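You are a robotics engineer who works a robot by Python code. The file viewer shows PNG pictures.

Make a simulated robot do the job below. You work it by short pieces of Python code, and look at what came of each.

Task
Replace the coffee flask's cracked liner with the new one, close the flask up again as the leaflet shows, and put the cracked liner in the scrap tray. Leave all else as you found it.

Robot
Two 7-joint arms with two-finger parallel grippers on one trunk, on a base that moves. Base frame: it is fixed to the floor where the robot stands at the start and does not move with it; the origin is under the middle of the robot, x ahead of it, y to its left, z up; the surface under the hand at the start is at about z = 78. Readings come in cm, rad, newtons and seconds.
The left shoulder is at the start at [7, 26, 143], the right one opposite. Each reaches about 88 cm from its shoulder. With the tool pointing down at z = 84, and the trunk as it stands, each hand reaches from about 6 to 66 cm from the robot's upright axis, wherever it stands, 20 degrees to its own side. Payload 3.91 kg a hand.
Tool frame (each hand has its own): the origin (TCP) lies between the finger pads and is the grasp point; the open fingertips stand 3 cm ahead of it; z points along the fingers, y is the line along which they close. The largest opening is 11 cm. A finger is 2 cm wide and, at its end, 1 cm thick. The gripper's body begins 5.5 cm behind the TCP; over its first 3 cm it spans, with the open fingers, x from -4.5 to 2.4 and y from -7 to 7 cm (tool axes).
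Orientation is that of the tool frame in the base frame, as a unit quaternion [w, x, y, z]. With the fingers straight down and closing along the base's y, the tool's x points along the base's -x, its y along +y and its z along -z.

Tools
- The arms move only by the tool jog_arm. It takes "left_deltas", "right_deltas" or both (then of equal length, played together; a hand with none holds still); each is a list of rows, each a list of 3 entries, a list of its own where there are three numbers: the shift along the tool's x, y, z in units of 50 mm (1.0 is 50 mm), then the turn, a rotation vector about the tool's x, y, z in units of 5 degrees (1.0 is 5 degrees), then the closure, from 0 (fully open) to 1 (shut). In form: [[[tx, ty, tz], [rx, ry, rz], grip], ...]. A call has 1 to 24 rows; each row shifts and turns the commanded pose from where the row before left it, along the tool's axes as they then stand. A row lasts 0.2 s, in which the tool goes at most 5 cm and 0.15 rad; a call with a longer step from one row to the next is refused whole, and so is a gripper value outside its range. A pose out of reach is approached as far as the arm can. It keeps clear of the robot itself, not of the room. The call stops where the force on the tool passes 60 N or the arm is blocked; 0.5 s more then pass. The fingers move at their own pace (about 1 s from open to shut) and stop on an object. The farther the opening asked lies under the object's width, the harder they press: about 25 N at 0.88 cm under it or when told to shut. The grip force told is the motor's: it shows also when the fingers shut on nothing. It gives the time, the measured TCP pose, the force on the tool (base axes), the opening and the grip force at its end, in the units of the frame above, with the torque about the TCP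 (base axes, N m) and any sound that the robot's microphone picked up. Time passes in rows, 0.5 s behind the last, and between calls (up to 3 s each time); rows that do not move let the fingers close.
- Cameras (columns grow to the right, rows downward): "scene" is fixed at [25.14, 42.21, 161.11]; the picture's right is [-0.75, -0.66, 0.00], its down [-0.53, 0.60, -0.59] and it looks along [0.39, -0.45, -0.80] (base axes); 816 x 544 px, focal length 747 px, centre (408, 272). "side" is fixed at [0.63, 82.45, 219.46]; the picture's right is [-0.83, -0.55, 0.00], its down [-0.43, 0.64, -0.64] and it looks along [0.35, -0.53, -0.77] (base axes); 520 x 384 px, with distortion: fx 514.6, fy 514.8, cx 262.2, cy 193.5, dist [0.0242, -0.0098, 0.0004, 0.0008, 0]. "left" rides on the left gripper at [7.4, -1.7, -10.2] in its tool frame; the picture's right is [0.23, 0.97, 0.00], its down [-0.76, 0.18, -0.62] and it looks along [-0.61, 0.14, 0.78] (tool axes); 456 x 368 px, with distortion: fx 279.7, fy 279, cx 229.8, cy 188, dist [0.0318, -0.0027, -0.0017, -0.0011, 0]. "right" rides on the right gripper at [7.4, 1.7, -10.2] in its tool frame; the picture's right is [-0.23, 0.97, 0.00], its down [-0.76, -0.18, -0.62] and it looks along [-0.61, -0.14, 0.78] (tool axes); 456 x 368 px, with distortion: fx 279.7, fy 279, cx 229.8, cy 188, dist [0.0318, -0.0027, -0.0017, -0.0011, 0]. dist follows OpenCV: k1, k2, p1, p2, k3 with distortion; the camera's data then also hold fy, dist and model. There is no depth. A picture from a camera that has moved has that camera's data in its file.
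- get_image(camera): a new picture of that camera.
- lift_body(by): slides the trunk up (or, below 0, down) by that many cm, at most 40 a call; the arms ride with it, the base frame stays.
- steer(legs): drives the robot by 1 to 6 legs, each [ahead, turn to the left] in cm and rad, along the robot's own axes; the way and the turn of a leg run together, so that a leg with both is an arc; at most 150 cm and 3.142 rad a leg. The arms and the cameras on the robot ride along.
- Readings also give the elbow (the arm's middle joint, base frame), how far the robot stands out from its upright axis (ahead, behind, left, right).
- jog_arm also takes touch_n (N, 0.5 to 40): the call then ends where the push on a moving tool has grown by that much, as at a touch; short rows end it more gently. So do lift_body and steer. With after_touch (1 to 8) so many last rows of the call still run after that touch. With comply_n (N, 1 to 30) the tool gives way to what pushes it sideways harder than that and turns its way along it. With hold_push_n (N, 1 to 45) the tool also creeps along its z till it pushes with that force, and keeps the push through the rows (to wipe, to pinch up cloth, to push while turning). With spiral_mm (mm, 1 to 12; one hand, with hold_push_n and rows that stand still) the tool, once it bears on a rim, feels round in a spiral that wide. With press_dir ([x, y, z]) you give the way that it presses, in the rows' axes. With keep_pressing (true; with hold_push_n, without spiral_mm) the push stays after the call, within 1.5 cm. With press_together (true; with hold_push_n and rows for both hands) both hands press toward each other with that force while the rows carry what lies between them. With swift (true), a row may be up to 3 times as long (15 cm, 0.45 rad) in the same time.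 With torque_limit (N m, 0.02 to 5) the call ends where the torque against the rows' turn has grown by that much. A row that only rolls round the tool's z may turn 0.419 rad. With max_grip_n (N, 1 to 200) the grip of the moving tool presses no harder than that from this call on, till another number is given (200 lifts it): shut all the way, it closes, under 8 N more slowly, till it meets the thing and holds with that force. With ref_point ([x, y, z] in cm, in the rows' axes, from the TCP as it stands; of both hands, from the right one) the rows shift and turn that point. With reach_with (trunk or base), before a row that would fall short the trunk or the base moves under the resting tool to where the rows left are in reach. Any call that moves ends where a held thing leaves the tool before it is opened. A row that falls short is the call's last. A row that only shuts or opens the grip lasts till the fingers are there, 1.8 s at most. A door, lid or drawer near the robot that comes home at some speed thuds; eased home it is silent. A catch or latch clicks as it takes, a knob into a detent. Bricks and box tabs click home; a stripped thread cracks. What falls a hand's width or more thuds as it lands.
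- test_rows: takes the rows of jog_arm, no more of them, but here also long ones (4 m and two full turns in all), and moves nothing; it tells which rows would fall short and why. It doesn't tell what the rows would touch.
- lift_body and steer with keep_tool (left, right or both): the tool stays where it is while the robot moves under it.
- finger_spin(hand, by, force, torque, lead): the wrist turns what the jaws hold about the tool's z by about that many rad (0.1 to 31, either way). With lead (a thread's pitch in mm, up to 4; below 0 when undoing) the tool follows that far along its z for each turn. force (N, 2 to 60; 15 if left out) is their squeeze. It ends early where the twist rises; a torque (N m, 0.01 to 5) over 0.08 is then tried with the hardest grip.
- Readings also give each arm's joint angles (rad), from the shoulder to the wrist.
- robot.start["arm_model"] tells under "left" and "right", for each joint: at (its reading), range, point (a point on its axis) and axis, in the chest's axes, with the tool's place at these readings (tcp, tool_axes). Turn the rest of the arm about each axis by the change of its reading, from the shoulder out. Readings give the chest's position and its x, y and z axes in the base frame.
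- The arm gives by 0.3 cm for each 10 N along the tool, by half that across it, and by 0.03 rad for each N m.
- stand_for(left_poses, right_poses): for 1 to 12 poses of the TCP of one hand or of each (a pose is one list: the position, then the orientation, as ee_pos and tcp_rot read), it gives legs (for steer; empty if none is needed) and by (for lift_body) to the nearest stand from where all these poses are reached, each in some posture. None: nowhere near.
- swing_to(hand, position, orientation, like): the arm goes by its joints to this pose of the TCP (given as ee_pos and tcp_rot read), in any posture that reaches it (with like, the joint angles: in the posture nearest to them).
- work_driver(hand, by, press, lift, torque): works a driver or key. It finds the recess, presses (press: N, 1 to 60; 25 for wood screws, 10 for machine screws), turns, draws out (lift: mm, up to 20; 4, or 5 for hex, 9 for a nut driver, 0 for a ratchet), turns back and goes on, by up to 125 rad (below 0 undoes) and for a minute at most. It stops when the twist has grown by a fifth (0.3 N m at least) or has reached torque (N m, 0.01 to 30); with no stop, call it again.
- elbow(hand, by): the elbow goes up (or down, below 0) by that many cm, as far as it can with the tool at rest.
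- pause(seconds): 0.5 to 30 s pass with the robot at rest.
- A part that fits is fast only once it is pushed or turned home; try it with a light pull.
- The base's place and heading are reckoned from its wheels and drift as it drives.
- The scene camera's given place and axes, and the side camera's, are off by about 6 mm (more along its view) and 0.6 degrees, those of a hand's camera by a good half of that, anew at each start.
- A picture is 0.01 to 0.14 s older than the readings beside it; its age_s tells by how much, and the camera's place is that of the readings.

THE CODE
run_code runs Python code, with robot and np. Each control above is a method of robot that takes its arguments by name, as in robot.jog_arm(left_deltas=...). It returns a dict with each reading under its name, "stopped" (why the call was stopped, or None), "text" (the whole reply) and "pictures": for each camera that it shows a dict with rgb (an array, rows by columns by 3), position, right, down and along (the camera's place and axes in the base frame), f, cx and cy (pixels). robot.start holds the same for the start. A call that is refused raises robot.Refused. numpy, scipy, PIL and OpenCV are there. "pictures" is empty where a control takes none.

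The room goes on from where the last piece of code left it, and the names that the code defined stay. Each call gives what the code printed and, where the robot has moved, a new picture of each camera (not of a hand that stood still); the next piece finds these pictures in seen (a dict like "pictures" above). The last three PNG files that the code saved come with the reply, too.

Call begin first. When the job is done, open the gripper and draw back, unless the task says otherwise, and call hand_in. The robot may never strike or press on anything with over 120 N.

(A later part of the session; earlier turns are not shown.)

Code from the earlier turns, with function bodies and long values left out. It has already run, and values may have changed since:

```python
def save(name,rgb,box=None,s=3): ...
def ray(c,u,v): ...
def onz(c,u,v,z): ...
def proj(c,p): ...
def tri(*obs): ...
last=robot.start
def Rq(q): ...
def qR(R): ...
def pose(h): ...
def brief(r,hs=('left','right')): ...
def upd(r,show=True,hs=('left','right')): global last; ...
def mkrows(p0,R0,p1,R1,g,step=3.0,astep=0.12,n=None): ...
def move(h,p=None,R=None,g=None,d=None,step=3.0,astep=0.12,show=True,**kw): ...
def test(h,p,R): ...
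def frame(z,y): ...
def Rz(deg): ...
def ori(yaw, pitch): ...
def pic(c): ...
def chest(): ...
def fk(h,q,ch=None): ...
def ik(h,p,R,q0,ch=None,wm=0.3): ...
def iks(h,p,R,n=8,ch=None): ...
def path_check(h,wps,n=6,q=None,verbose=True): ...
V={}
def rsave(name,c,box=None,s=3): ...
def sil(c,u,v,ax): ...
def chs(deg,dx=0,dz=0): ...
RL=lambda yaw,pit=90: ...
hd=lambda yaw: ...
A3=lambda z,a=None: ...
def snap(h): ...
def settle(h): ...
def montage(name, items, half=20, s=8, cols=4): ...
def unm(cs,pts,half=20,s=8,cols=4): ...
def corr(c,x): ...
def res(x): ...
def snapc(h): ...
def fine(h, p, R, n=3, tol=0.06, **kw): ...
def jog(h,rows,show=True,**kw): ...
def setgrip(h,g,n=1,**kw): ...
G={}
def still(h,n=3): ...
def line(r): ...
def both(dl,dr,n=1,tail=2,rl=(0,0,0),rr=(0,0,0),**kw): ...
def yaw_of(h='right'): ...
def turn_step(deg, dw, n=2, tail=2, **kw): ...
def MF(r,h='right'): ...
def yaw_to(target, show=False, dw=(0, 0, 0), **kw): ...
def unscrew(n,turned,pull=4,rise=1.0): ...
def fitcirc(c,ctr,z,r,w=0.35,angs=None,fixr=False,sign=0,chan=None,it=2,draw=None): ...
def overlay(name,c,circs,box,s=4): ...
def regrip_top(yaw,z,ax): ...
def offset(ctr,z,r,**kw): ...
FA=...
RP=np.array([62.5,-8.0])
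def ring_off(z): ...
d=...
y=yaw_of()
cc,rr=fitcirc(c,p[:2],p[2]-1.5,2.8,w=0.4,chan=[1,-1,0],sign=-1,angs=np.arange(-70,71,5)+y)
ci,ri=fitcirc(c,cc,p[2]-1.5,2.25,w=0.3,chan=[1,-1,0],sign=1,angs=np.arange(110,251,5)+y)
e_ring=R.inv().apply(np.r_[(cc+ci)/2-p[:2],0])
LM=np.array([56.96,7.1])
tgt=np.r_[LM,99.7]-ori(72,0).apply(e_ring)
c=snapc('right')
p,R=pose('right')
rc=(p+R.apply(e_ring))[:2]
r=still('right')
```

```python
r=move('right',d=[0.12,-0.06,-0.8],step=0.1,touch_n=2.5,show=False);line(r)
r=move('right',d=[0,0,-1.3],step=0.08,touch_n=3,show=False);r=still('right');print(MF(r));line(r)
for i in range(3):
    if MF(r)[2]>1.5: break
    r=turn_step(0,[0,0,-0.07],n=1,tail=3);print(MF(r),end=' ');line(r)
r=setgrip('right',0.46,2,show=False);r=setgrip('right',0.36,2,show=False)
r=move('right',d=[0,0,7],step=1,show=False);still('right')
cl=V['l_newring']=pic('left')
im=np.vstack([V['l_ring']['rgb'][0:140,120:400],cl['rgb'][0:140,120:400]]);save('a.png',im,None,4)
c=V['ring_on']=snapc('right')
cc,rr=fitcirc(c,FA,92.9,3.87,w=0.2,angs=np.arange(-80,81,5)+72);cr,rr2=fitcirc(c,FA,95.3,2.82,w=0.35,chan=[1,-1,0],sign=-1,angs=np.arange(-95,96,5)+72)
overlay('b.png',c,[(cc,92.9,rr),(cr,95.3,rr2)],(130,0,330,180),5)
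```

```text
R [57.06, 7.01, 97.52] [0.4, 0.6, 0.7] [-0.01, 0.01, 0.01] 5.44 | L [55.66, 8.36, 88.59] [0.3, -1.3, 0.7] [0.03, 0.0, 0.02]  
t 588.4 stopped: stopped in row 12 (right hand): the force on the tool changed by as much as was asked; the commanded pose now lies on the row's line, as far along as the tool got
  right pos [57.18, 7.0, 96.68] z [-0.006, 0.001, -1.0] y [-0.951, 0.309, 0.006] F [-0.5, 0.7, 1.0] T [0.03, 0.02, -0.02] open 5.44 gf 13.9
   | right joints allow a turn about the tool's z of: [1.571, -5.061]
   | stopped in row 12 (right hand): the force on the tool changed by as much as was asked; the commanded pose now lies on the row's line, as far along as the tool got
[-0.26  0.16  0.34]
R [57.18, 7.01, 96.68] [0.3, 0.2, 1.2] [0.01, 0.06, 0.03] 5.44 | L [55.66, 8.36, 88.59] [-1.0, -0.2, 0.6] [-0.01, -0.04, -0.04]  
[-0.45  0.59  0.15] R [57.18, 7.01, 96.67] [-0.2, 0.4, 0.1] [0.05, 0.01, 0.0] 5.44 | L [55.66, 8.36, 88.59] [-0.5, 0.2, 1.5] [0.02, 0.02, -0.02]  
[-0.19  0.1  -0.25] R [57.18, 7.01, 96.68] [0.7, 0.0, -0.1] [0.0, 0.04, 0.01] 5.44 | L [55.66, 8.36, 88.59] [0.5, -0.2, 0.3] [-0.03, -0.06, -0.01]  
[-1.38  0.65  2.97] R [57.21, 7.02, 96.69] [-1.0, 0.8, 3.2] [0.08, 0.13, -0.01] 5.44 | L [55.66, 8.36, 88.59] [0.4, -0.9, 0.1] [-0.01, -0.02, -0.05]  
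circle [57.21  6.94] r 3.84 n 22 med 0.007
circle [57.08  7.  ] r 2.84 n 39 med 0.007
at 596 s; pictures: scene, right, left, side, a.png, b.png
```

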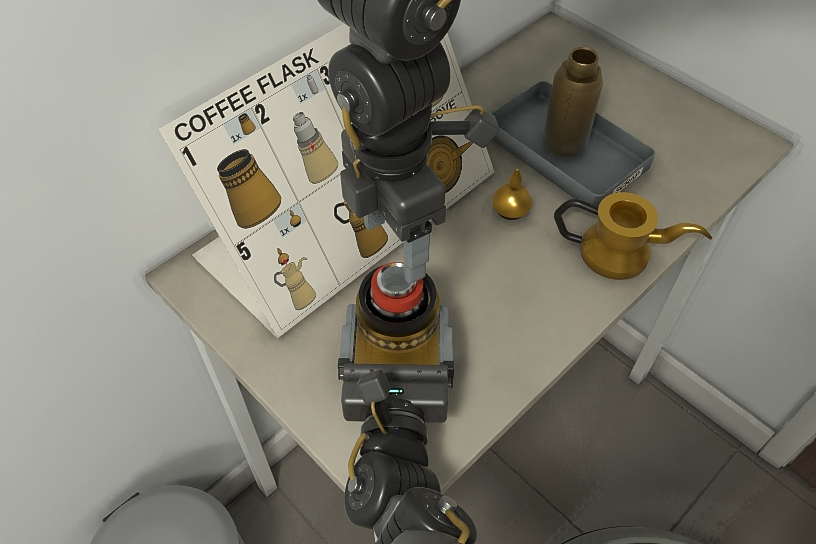

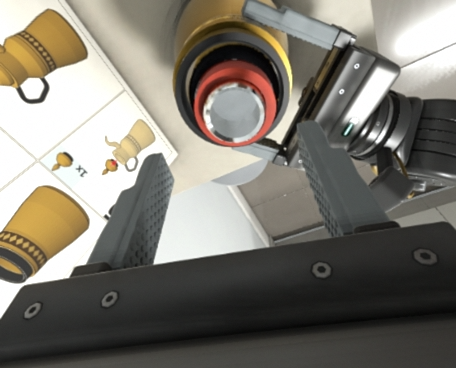

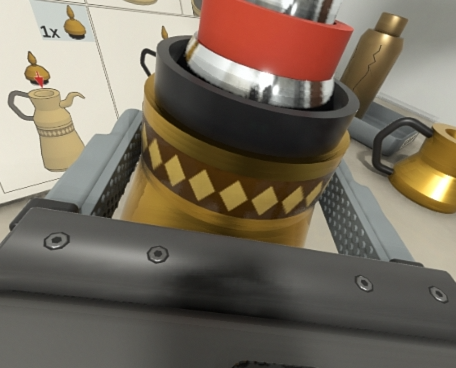

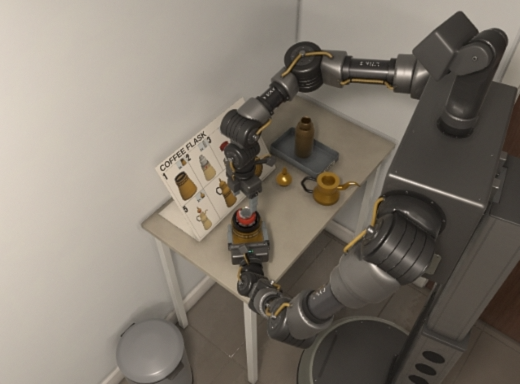

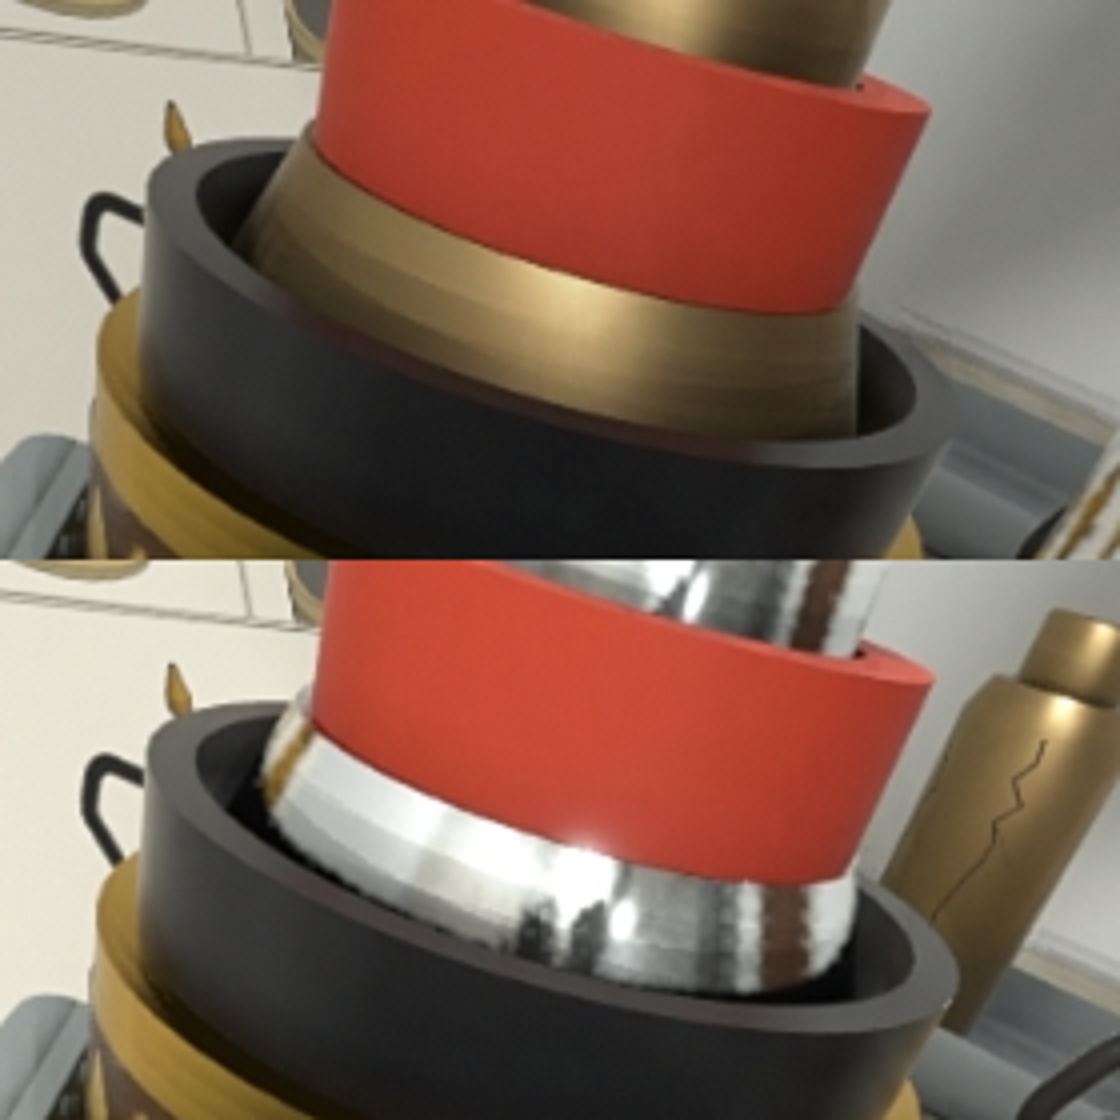

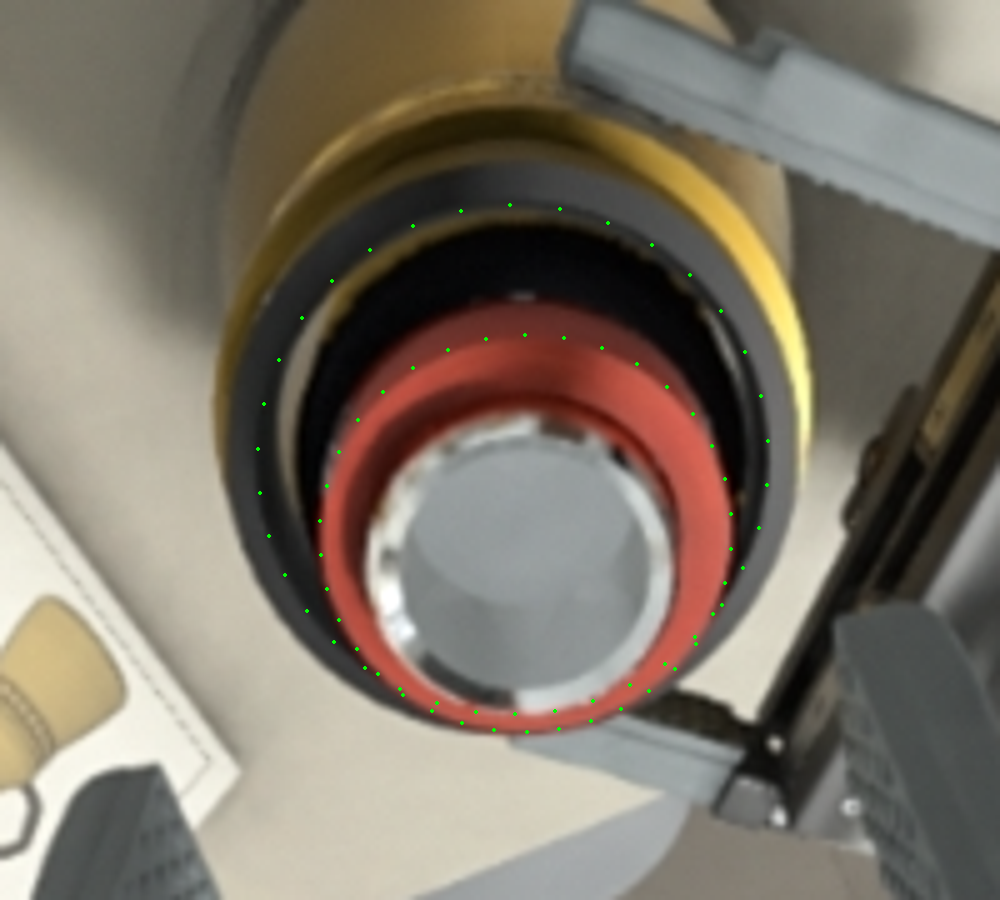

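```python
TP=np.array([45.9,-26.2])
r=move('right',[52,-12,104],ori(140,0),g=0.0,show=False)
r=move('right',np.r_[TP,100],ori(205,0),show=False)
r=move('right',np.r_[TP,94],ori(205,0),step=1.5,show=False);still('right')
c=snapc('right');cc,rr=fitcirc(c,TP,86.2,2.42,w=0.4);c2,r2=fitcirc(c,cc,86.2,3.89,w=0.3)
overlay('a.png',c,[(cc,86.2,rr),(c2,86.2,r2)],(110,0,350,220),4)
TP=cc
r=move('right',np.r_[TP,83.5],ori(205,0),step=1,touch_n=3,show=False);line(r)
r=move('right',np.r_[TP,81.7],ori(205,0),step=0.3,touch_n=3,show=False);line(r)
c=snapc('right')
save('b.png',np.hstack([V['top_park_open']['rgb'][0:280,80:400],c['rgb'][0:280,80:400]]),None,2.5)
```

```text
circle [ 45.73 -26.15] r 2.39 n 58 med 0.030
circle [ 45.81 -26.14] r 3.91 n 59 med 0.007
R [45.65, -26.24, 83.41] [-0.2, 0.3, 1.0] [-0.03, 0.02, -0.04] 10.96 | L [55.66, 8.36, 88.6] [0.5, -0.4, 2.2] [-0.02, 0.05, 0.04]  
R [45.83, -26.08, 81.79] [0.2, -0.4, 1.1] [-0.04, 0.01, 0.02] 10.96 | L [55.66, 8.36, 88.6] [-0.8, 0.5, 0.7] [-0.02, -0.01, -0.03]
at 610 s; pictures: scene, right, left, side, a.png, b.png
```

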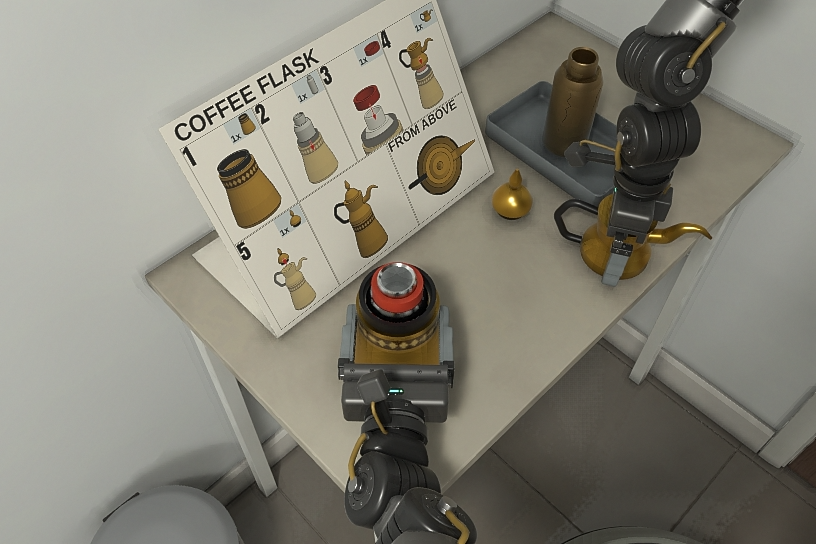

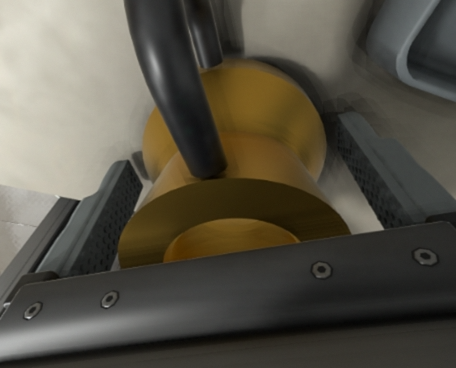

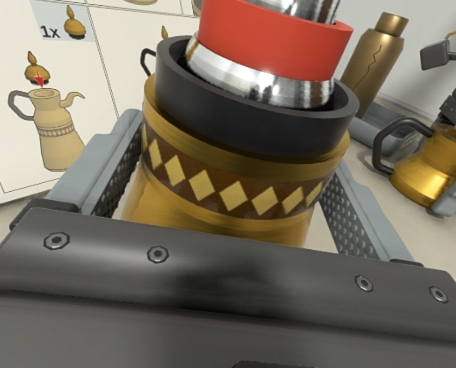

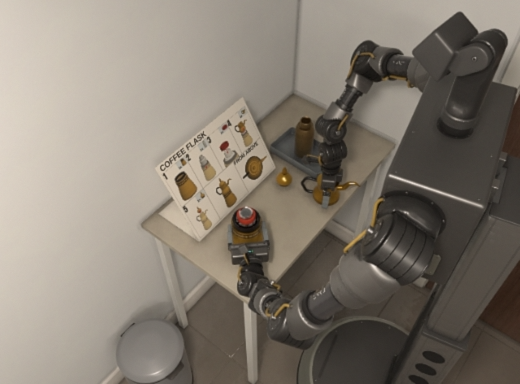

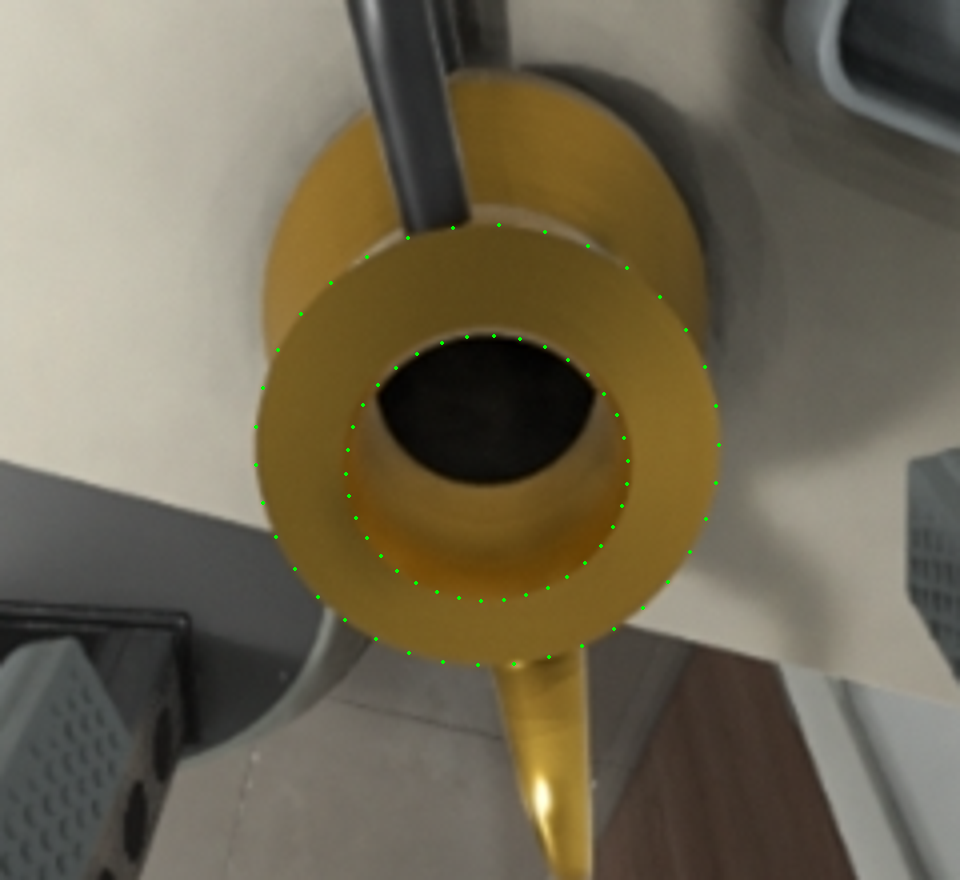

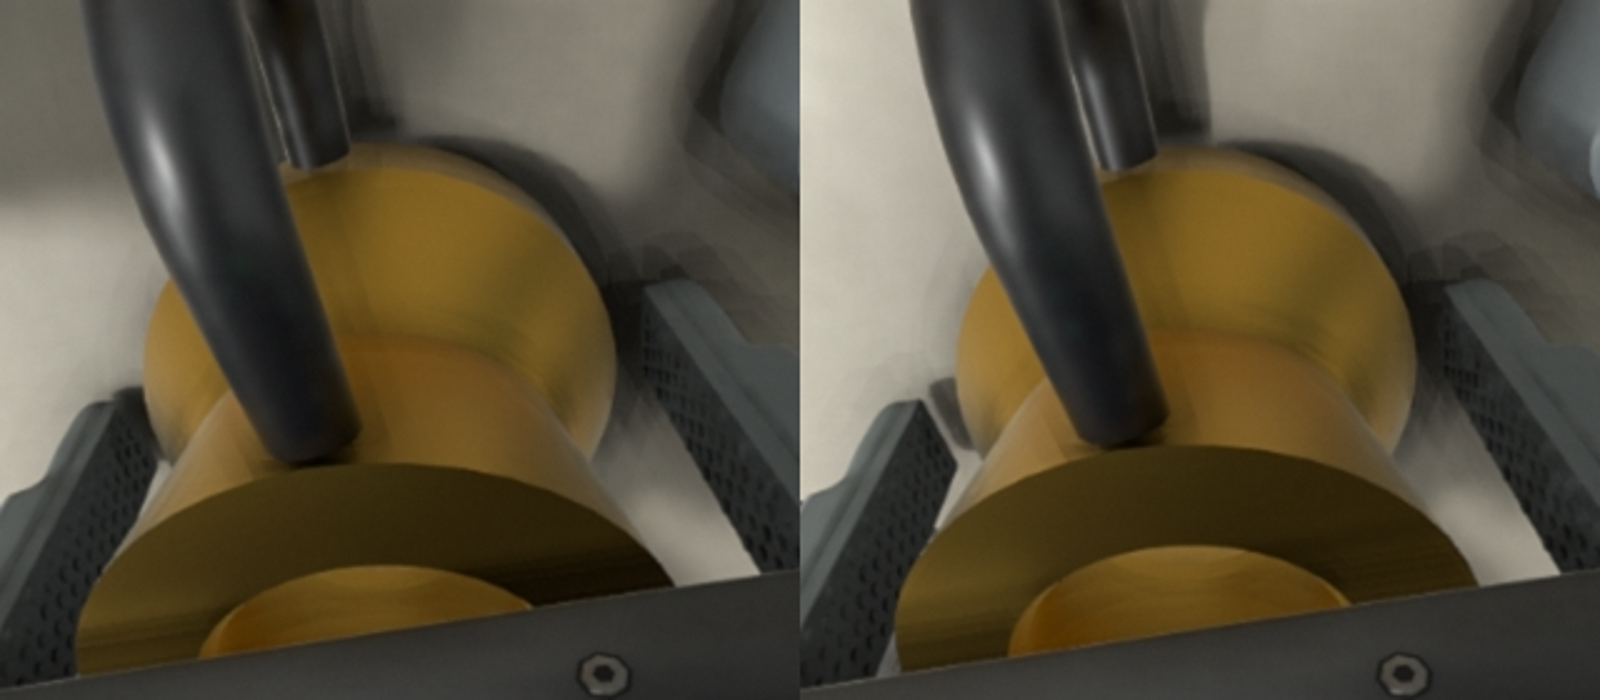

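```python
r=setgrip('right',0.1,show=False);r=setgrip('right',1.0,4,show=False,max_grip_n=200);line(r);G['top2']=pose('right')
r=move('right',d=[0,0,3],step=0.5,show=False);r=still('right');print(MF(r))
r=move('right',d=[0,0,20],step=1.5,show=False)
FA=np.array([57.13,6.97])
r=move('right',[52,-10,104.5],ori(235,0),step=1.5,show=False)
r=move('right',A3(104),ori(256,0),step=1.5,show=False)
r=move('right',A3(98.6),ori(256,0),step=0.3,touch_n=3,show=False);line(r);brief(last,('right',))
cl=pic('left');rsave('a.png',cl,(100,0,420,200),4)
rsave('b.png',pic('scene'),(320,230,480,390),6)
c=snapc('right');save('c.png',np.hstack([V['top_in_hand']['rgb'][0:280,80:400],c['rgb'][0:280,80:400]]),None,2.5)
```

```text
R [45.93, -26.09, 81.8] [0.3, -0.5, 1.0] [-0.1, -0.02, -0.05] 9.49 | L [55.66, 8.36, 88.6] [-0.1, -0.8, 1.4] [-0.02, -0.01, -0.09]  
[-0.31 -0.09 -2.2 ]
R [57.07, 6.92, 98.7] [0.0, -0.4, -2.5] [0.03, -0.02, -0.01] 9.49 | L [55.65, 8.36, 88.6] [-0.2, -0.4, 1.8] [0.02, -0.01, -0.15]  
t 627.3 stopped: None
  right pos [57.07, 6.92, 98.7] z [-0.005, 0.003, -1.0] y [0.97, -0.241, -0.006] F [0.0, -0.4, -2.5] T [0.03, -0.02, -0.01] open 9.49 gf 24.9
   | right joints allow a turn about the tool's z of: [4.712, -1.92]
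at 627 s; pictures: scene, right, left, side, a.png, b.png, c.png
```

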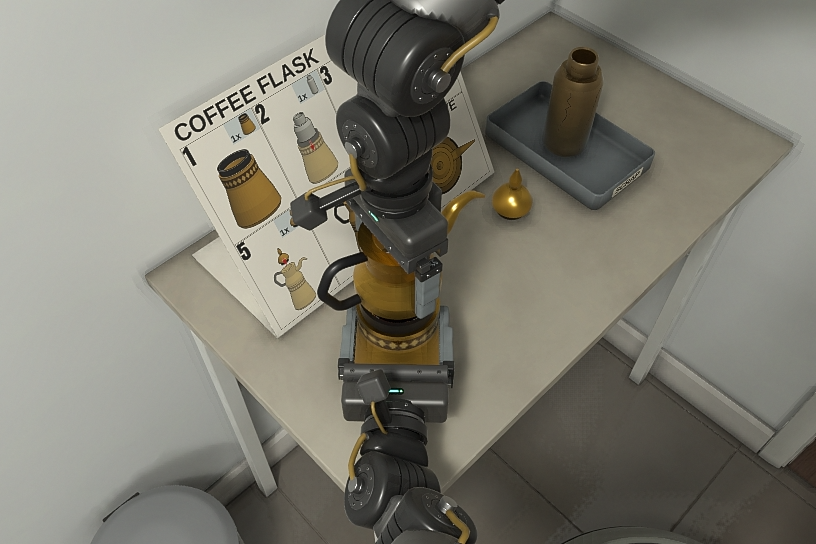

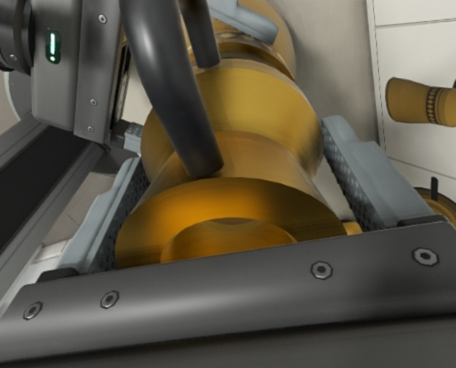

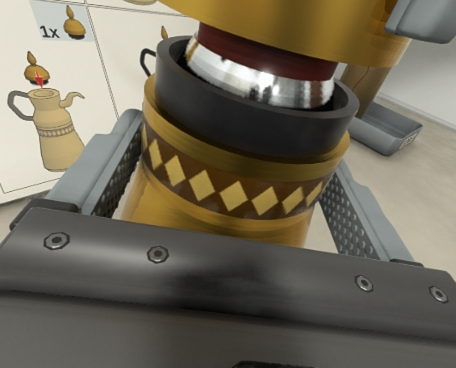

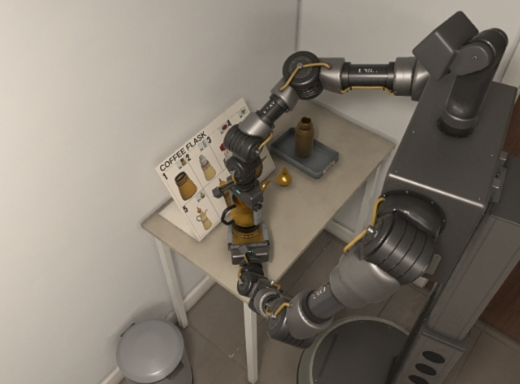

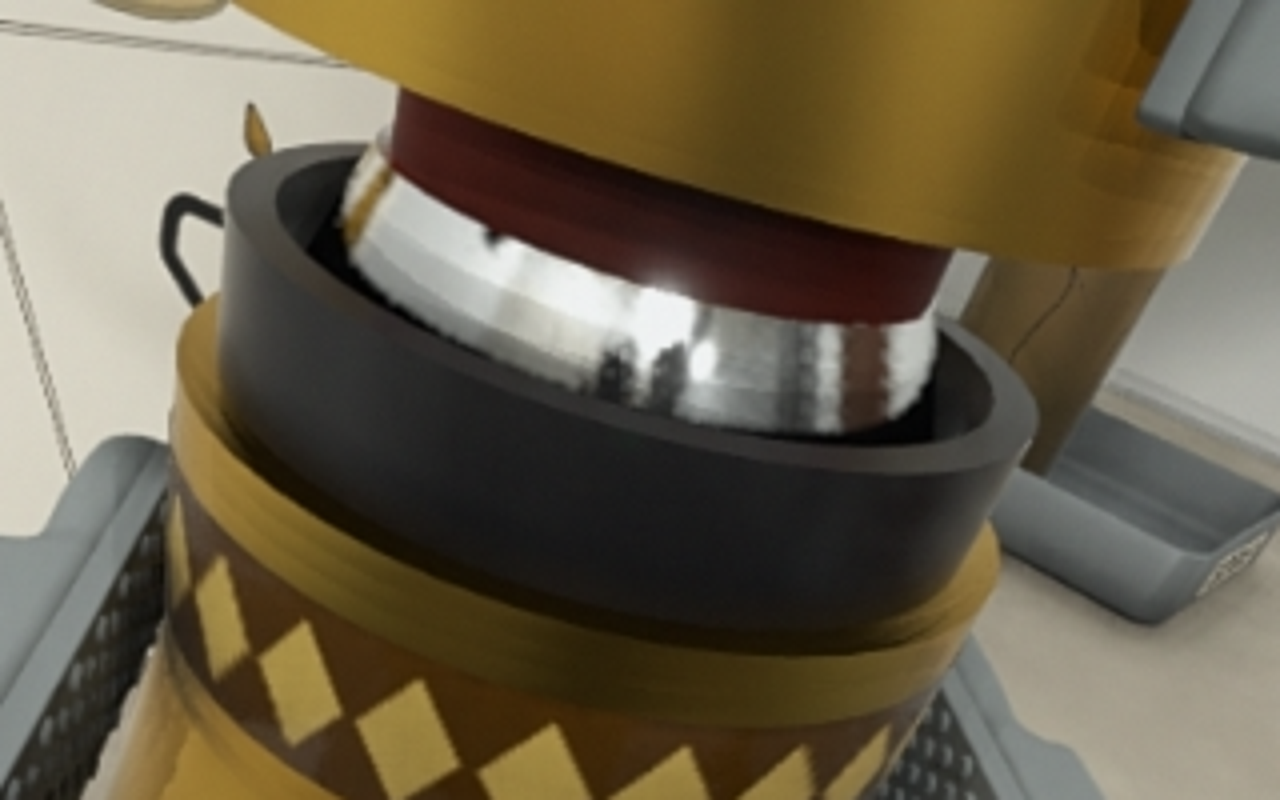

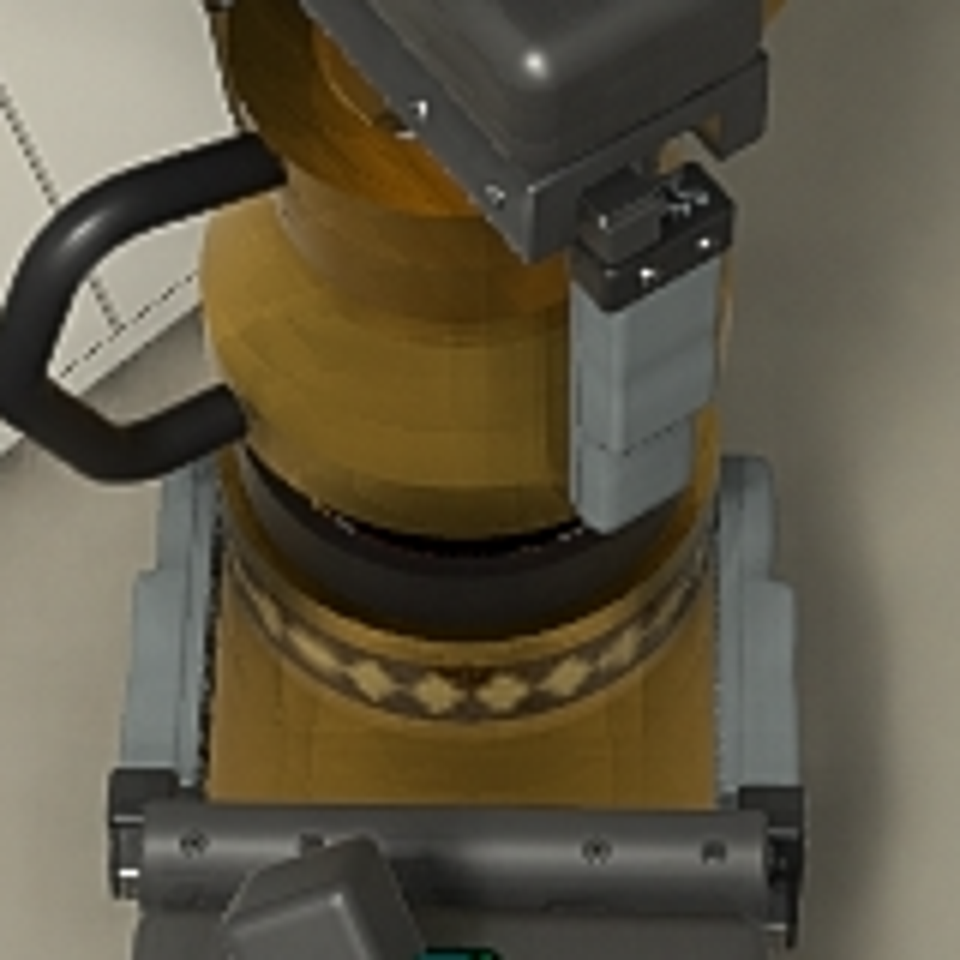

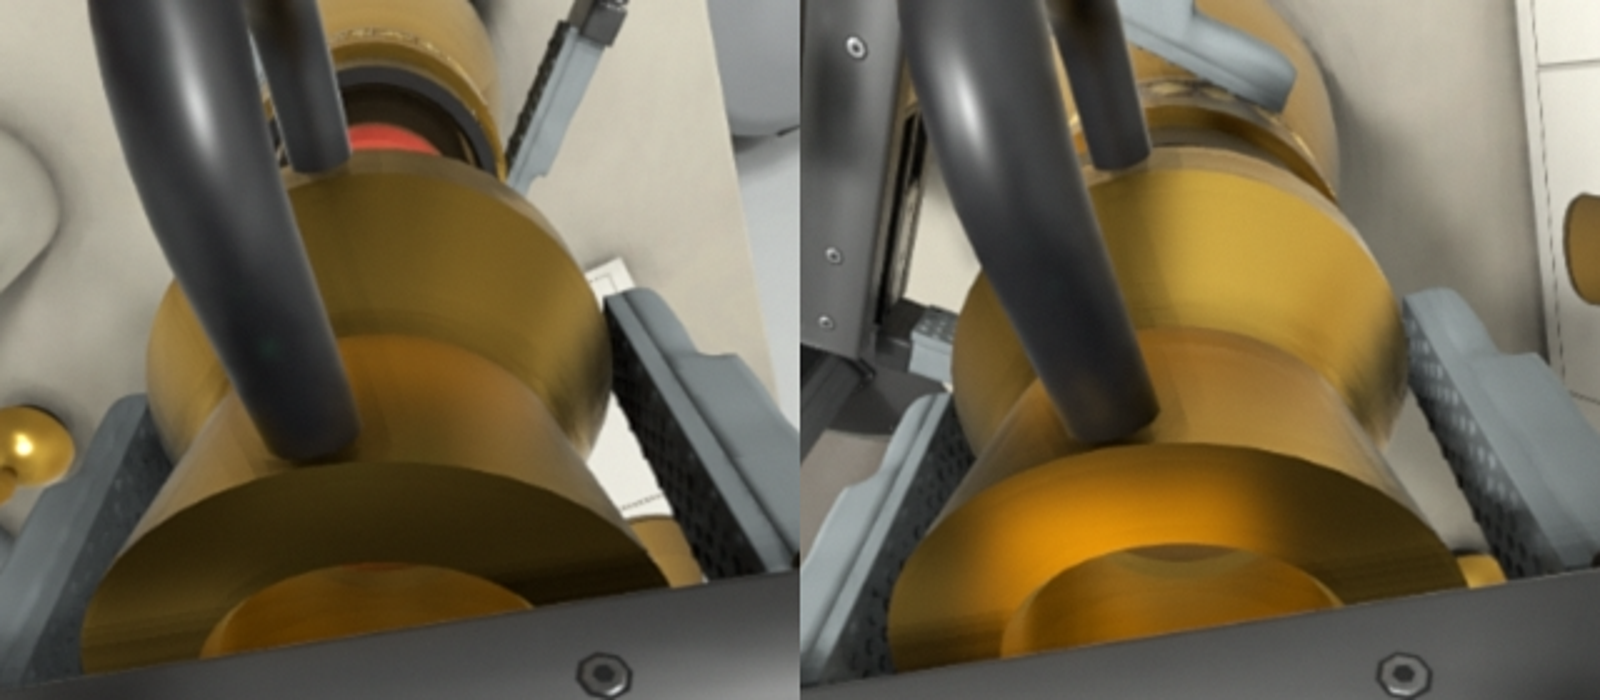

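```python
r=move('right',d=[0,0,-1.2],step=0.15,touch_n=3,show=False);line(r)
rsave('a.png',pic('left'),(100,0,420,200),4)
r=move('right',d=[0,0,-1.6],step=0.08,touch_n=4,show=False);r=still('right');print(MF(r));line(r)
rsave('b.png',pic('left'),(100,0,420,200),4)
```

```text
R [57.13, 6.88, 97.59] [-0.3, -0.2, -2.2] [0.0, 0.02, -0.02] 9.49 | L [55.65, 8.36, 88.6] [-1.7, -0.9, 1.8] [0.02, -0.01, -0.07]  
t 632.6 stopped: stopped in row 14 (right hand): the force on the tool changed by as much as was asked; the commanded pose now lies on the row's line, as far along as the tool got
  right pos [57.07, 6.85, 96.55] z [-0.002, -0.001, -1.0] y [0.971, -0.239, -0.001] F [-0.3, 0.3, -2.7] T [0.05, 0.08, 0.0] open 9.49 gf 25.2
   | right joints allow a turn about the tool's z of: [4.712, -1.745]
   | stopped in row 14 (right hand): the force on the tool changed by as much as was asked; the commanded pose now lies on the row's line, as far along as the tool got
[-0.18  0.78 -2.6 ]
R [57.07, 6.85, 96.55] [0.4, 0.4, -2.2] [0.05, 0.04, 0.03] 9.49 | L [55.68, 8.33, 88.6] [-0.1, -1.4, 1.1] [0.01, -0.03, -0.04]
at 633 s; pictures: scene, right, left, side, a.png, b.png
```

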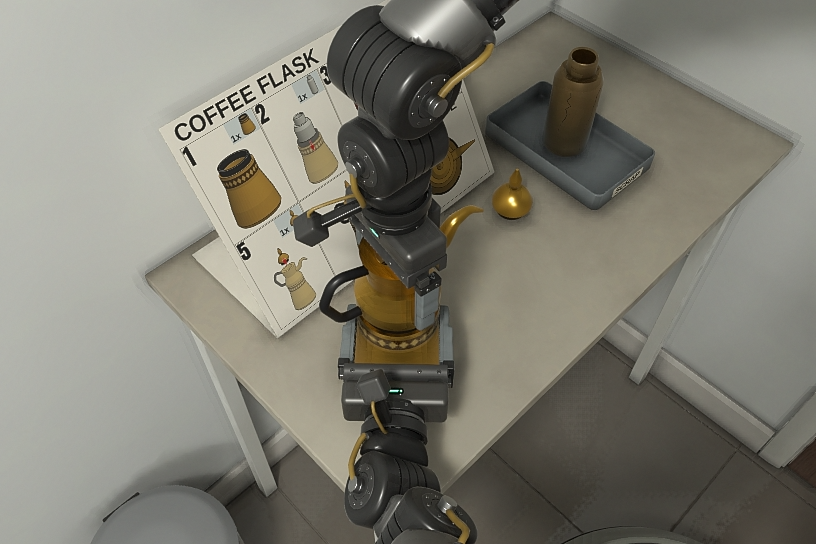

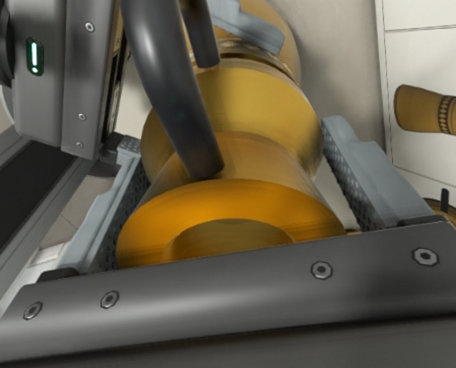

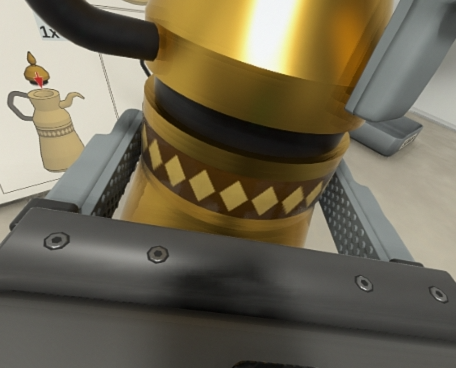

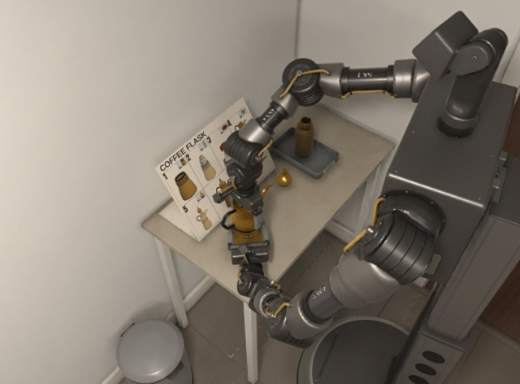

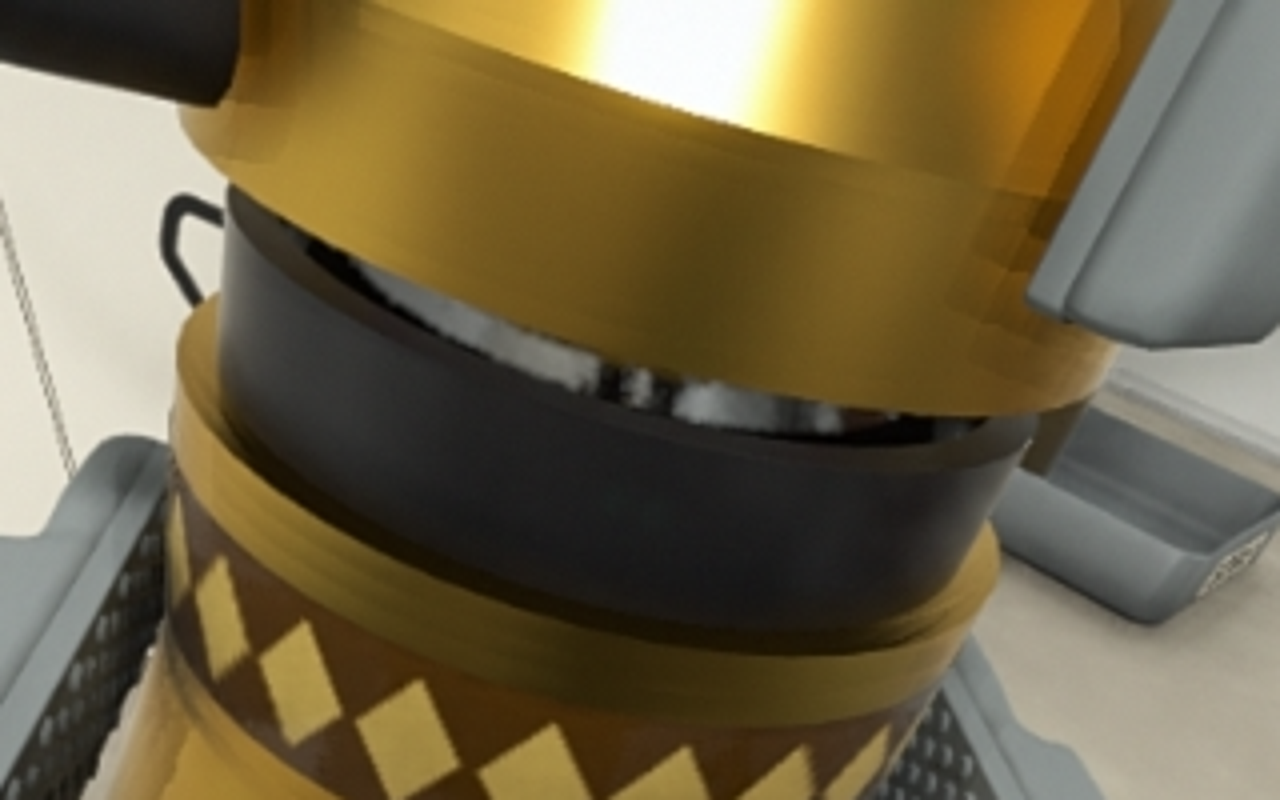

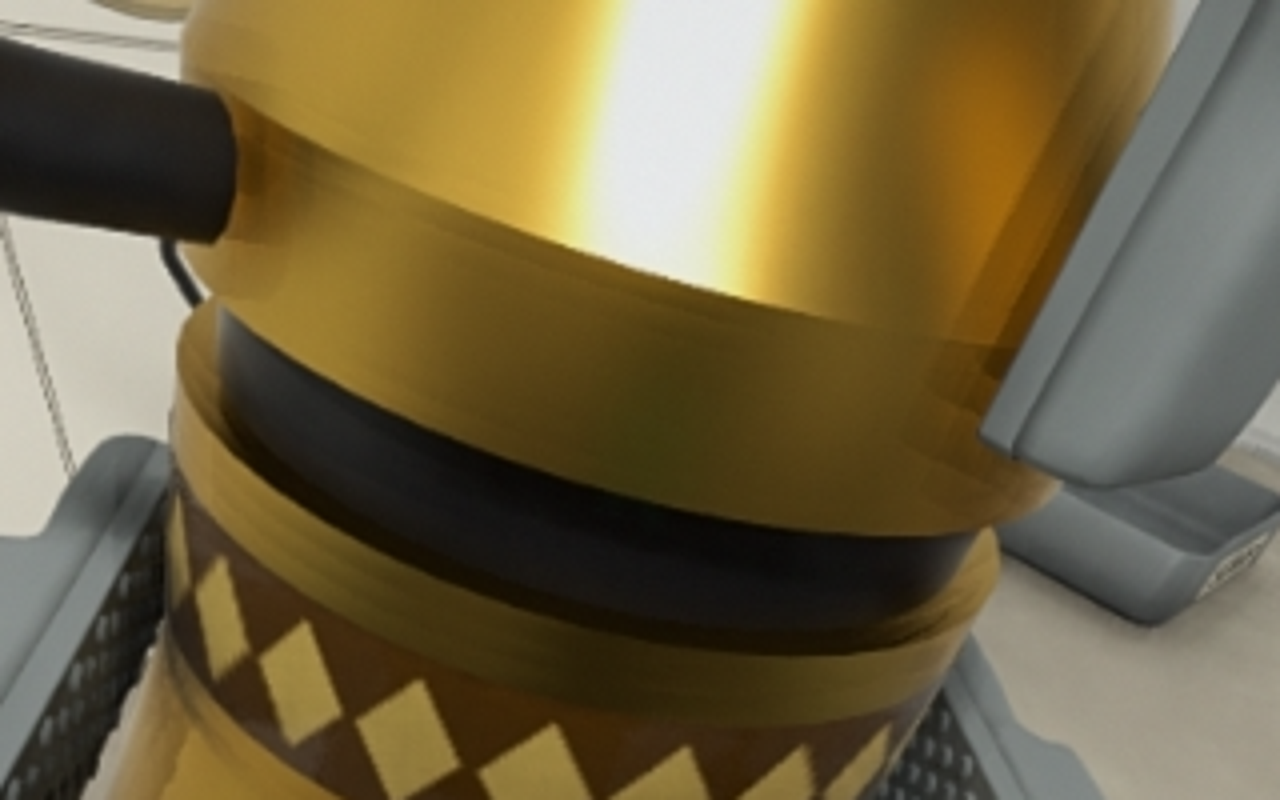

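```python
def screw(steps,turned,push=2,lim=0.3,F=None):
    F=np.array([0,0,push*0.5]) if F is None else F
    for a in steps:
        dw=np.r_[np.clip(F[:2]*0.012,-0.05,0.05),np.clip((F[2]-push)*0.02-0.35*a/360,-0.12,0.1)]
        r=turn_step(-a,dw,torque_limit=lim,tail=3);F=MF(r);turned+=a
        print(turned,round(yaw_of(),1),last['right_ee_pos'],F,last['right_torque'],last['right_opening'],r['stopped'] or '',[l for l in r['text'].split('\n') if any(k in l.lower() for k in ('sound','click','crack','thud'))] or '')
        if r['stopped'] or abs(last['right_torque'][2])>lim: break
    return turned
for i in range(4):
    r=turn_step(0,[0,0,-0.07],n=1,tail=3);print(MF(r),end=' ');line(r)
    if MF(r)[2]>1: break
ts=screw([5,5,10,10,15,20,20],0,F=MF(r))
rsave('b.png',pic('left'),(100,0,420,200),4)
```

```text
[ 0.44  2.59 -0.59] R [57.07, 6.85, 96.55] [1.1, 3.5, -0.8] [0.07, 0.06, 0.03] 9.49 | L [55.68, 8.33, 88.6] [-0.1, -2.5, 2.0] [-0.01, -0.04, -0.03]  
[-1.41  1.44  2.57] R [57.07, 6.85, 96.55] [-1.4, 1.6, 2.7] [0.08, 0.1, -0.04] 9.49 | L [55.68, 8.33, 88.6] [0.4, -2.0, 0.7] [-0.02, -0.03, -0.02]  
5 251.0 [57.09, 6.84, 96.54] [-2.73  1.46  2.02] [-0.02, 0.03, 0.07] 9.49  
10 246.1 [57.1, 6.84, 96.54] [-1.54  0.66  2.96] [0.06, 0.03, 0.03] 9.49  
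20 236.1 [57.12, 6.83, 96.53] [-0.13 -0.78  5.34] [0.04, 0.08, 0.05] 9.49  
30 225.9 [57.15, 6.98, 96.53] [ 1.21 -0.9   0.29] [0.02, 0.02, -0.04] 9.49  
45 211.1 [57.17, 6.96, 96.52] [-1.19 -2.78  1.1 ] [0.2, 0.17, 0.1] 9.49  
65 190.8 [57.16, 6.83, 96.48] [-0.58 -2.89  3.17] [0.04, 0.03, 0.03] 9.49  
85 170.9 [57.16, 6.8, 96.46] [-1.44 -2.55  0.67] [0.02, -0.02, 0.09] 9.49
at 643 s; pictures: scene, right, left, side, b.png
```

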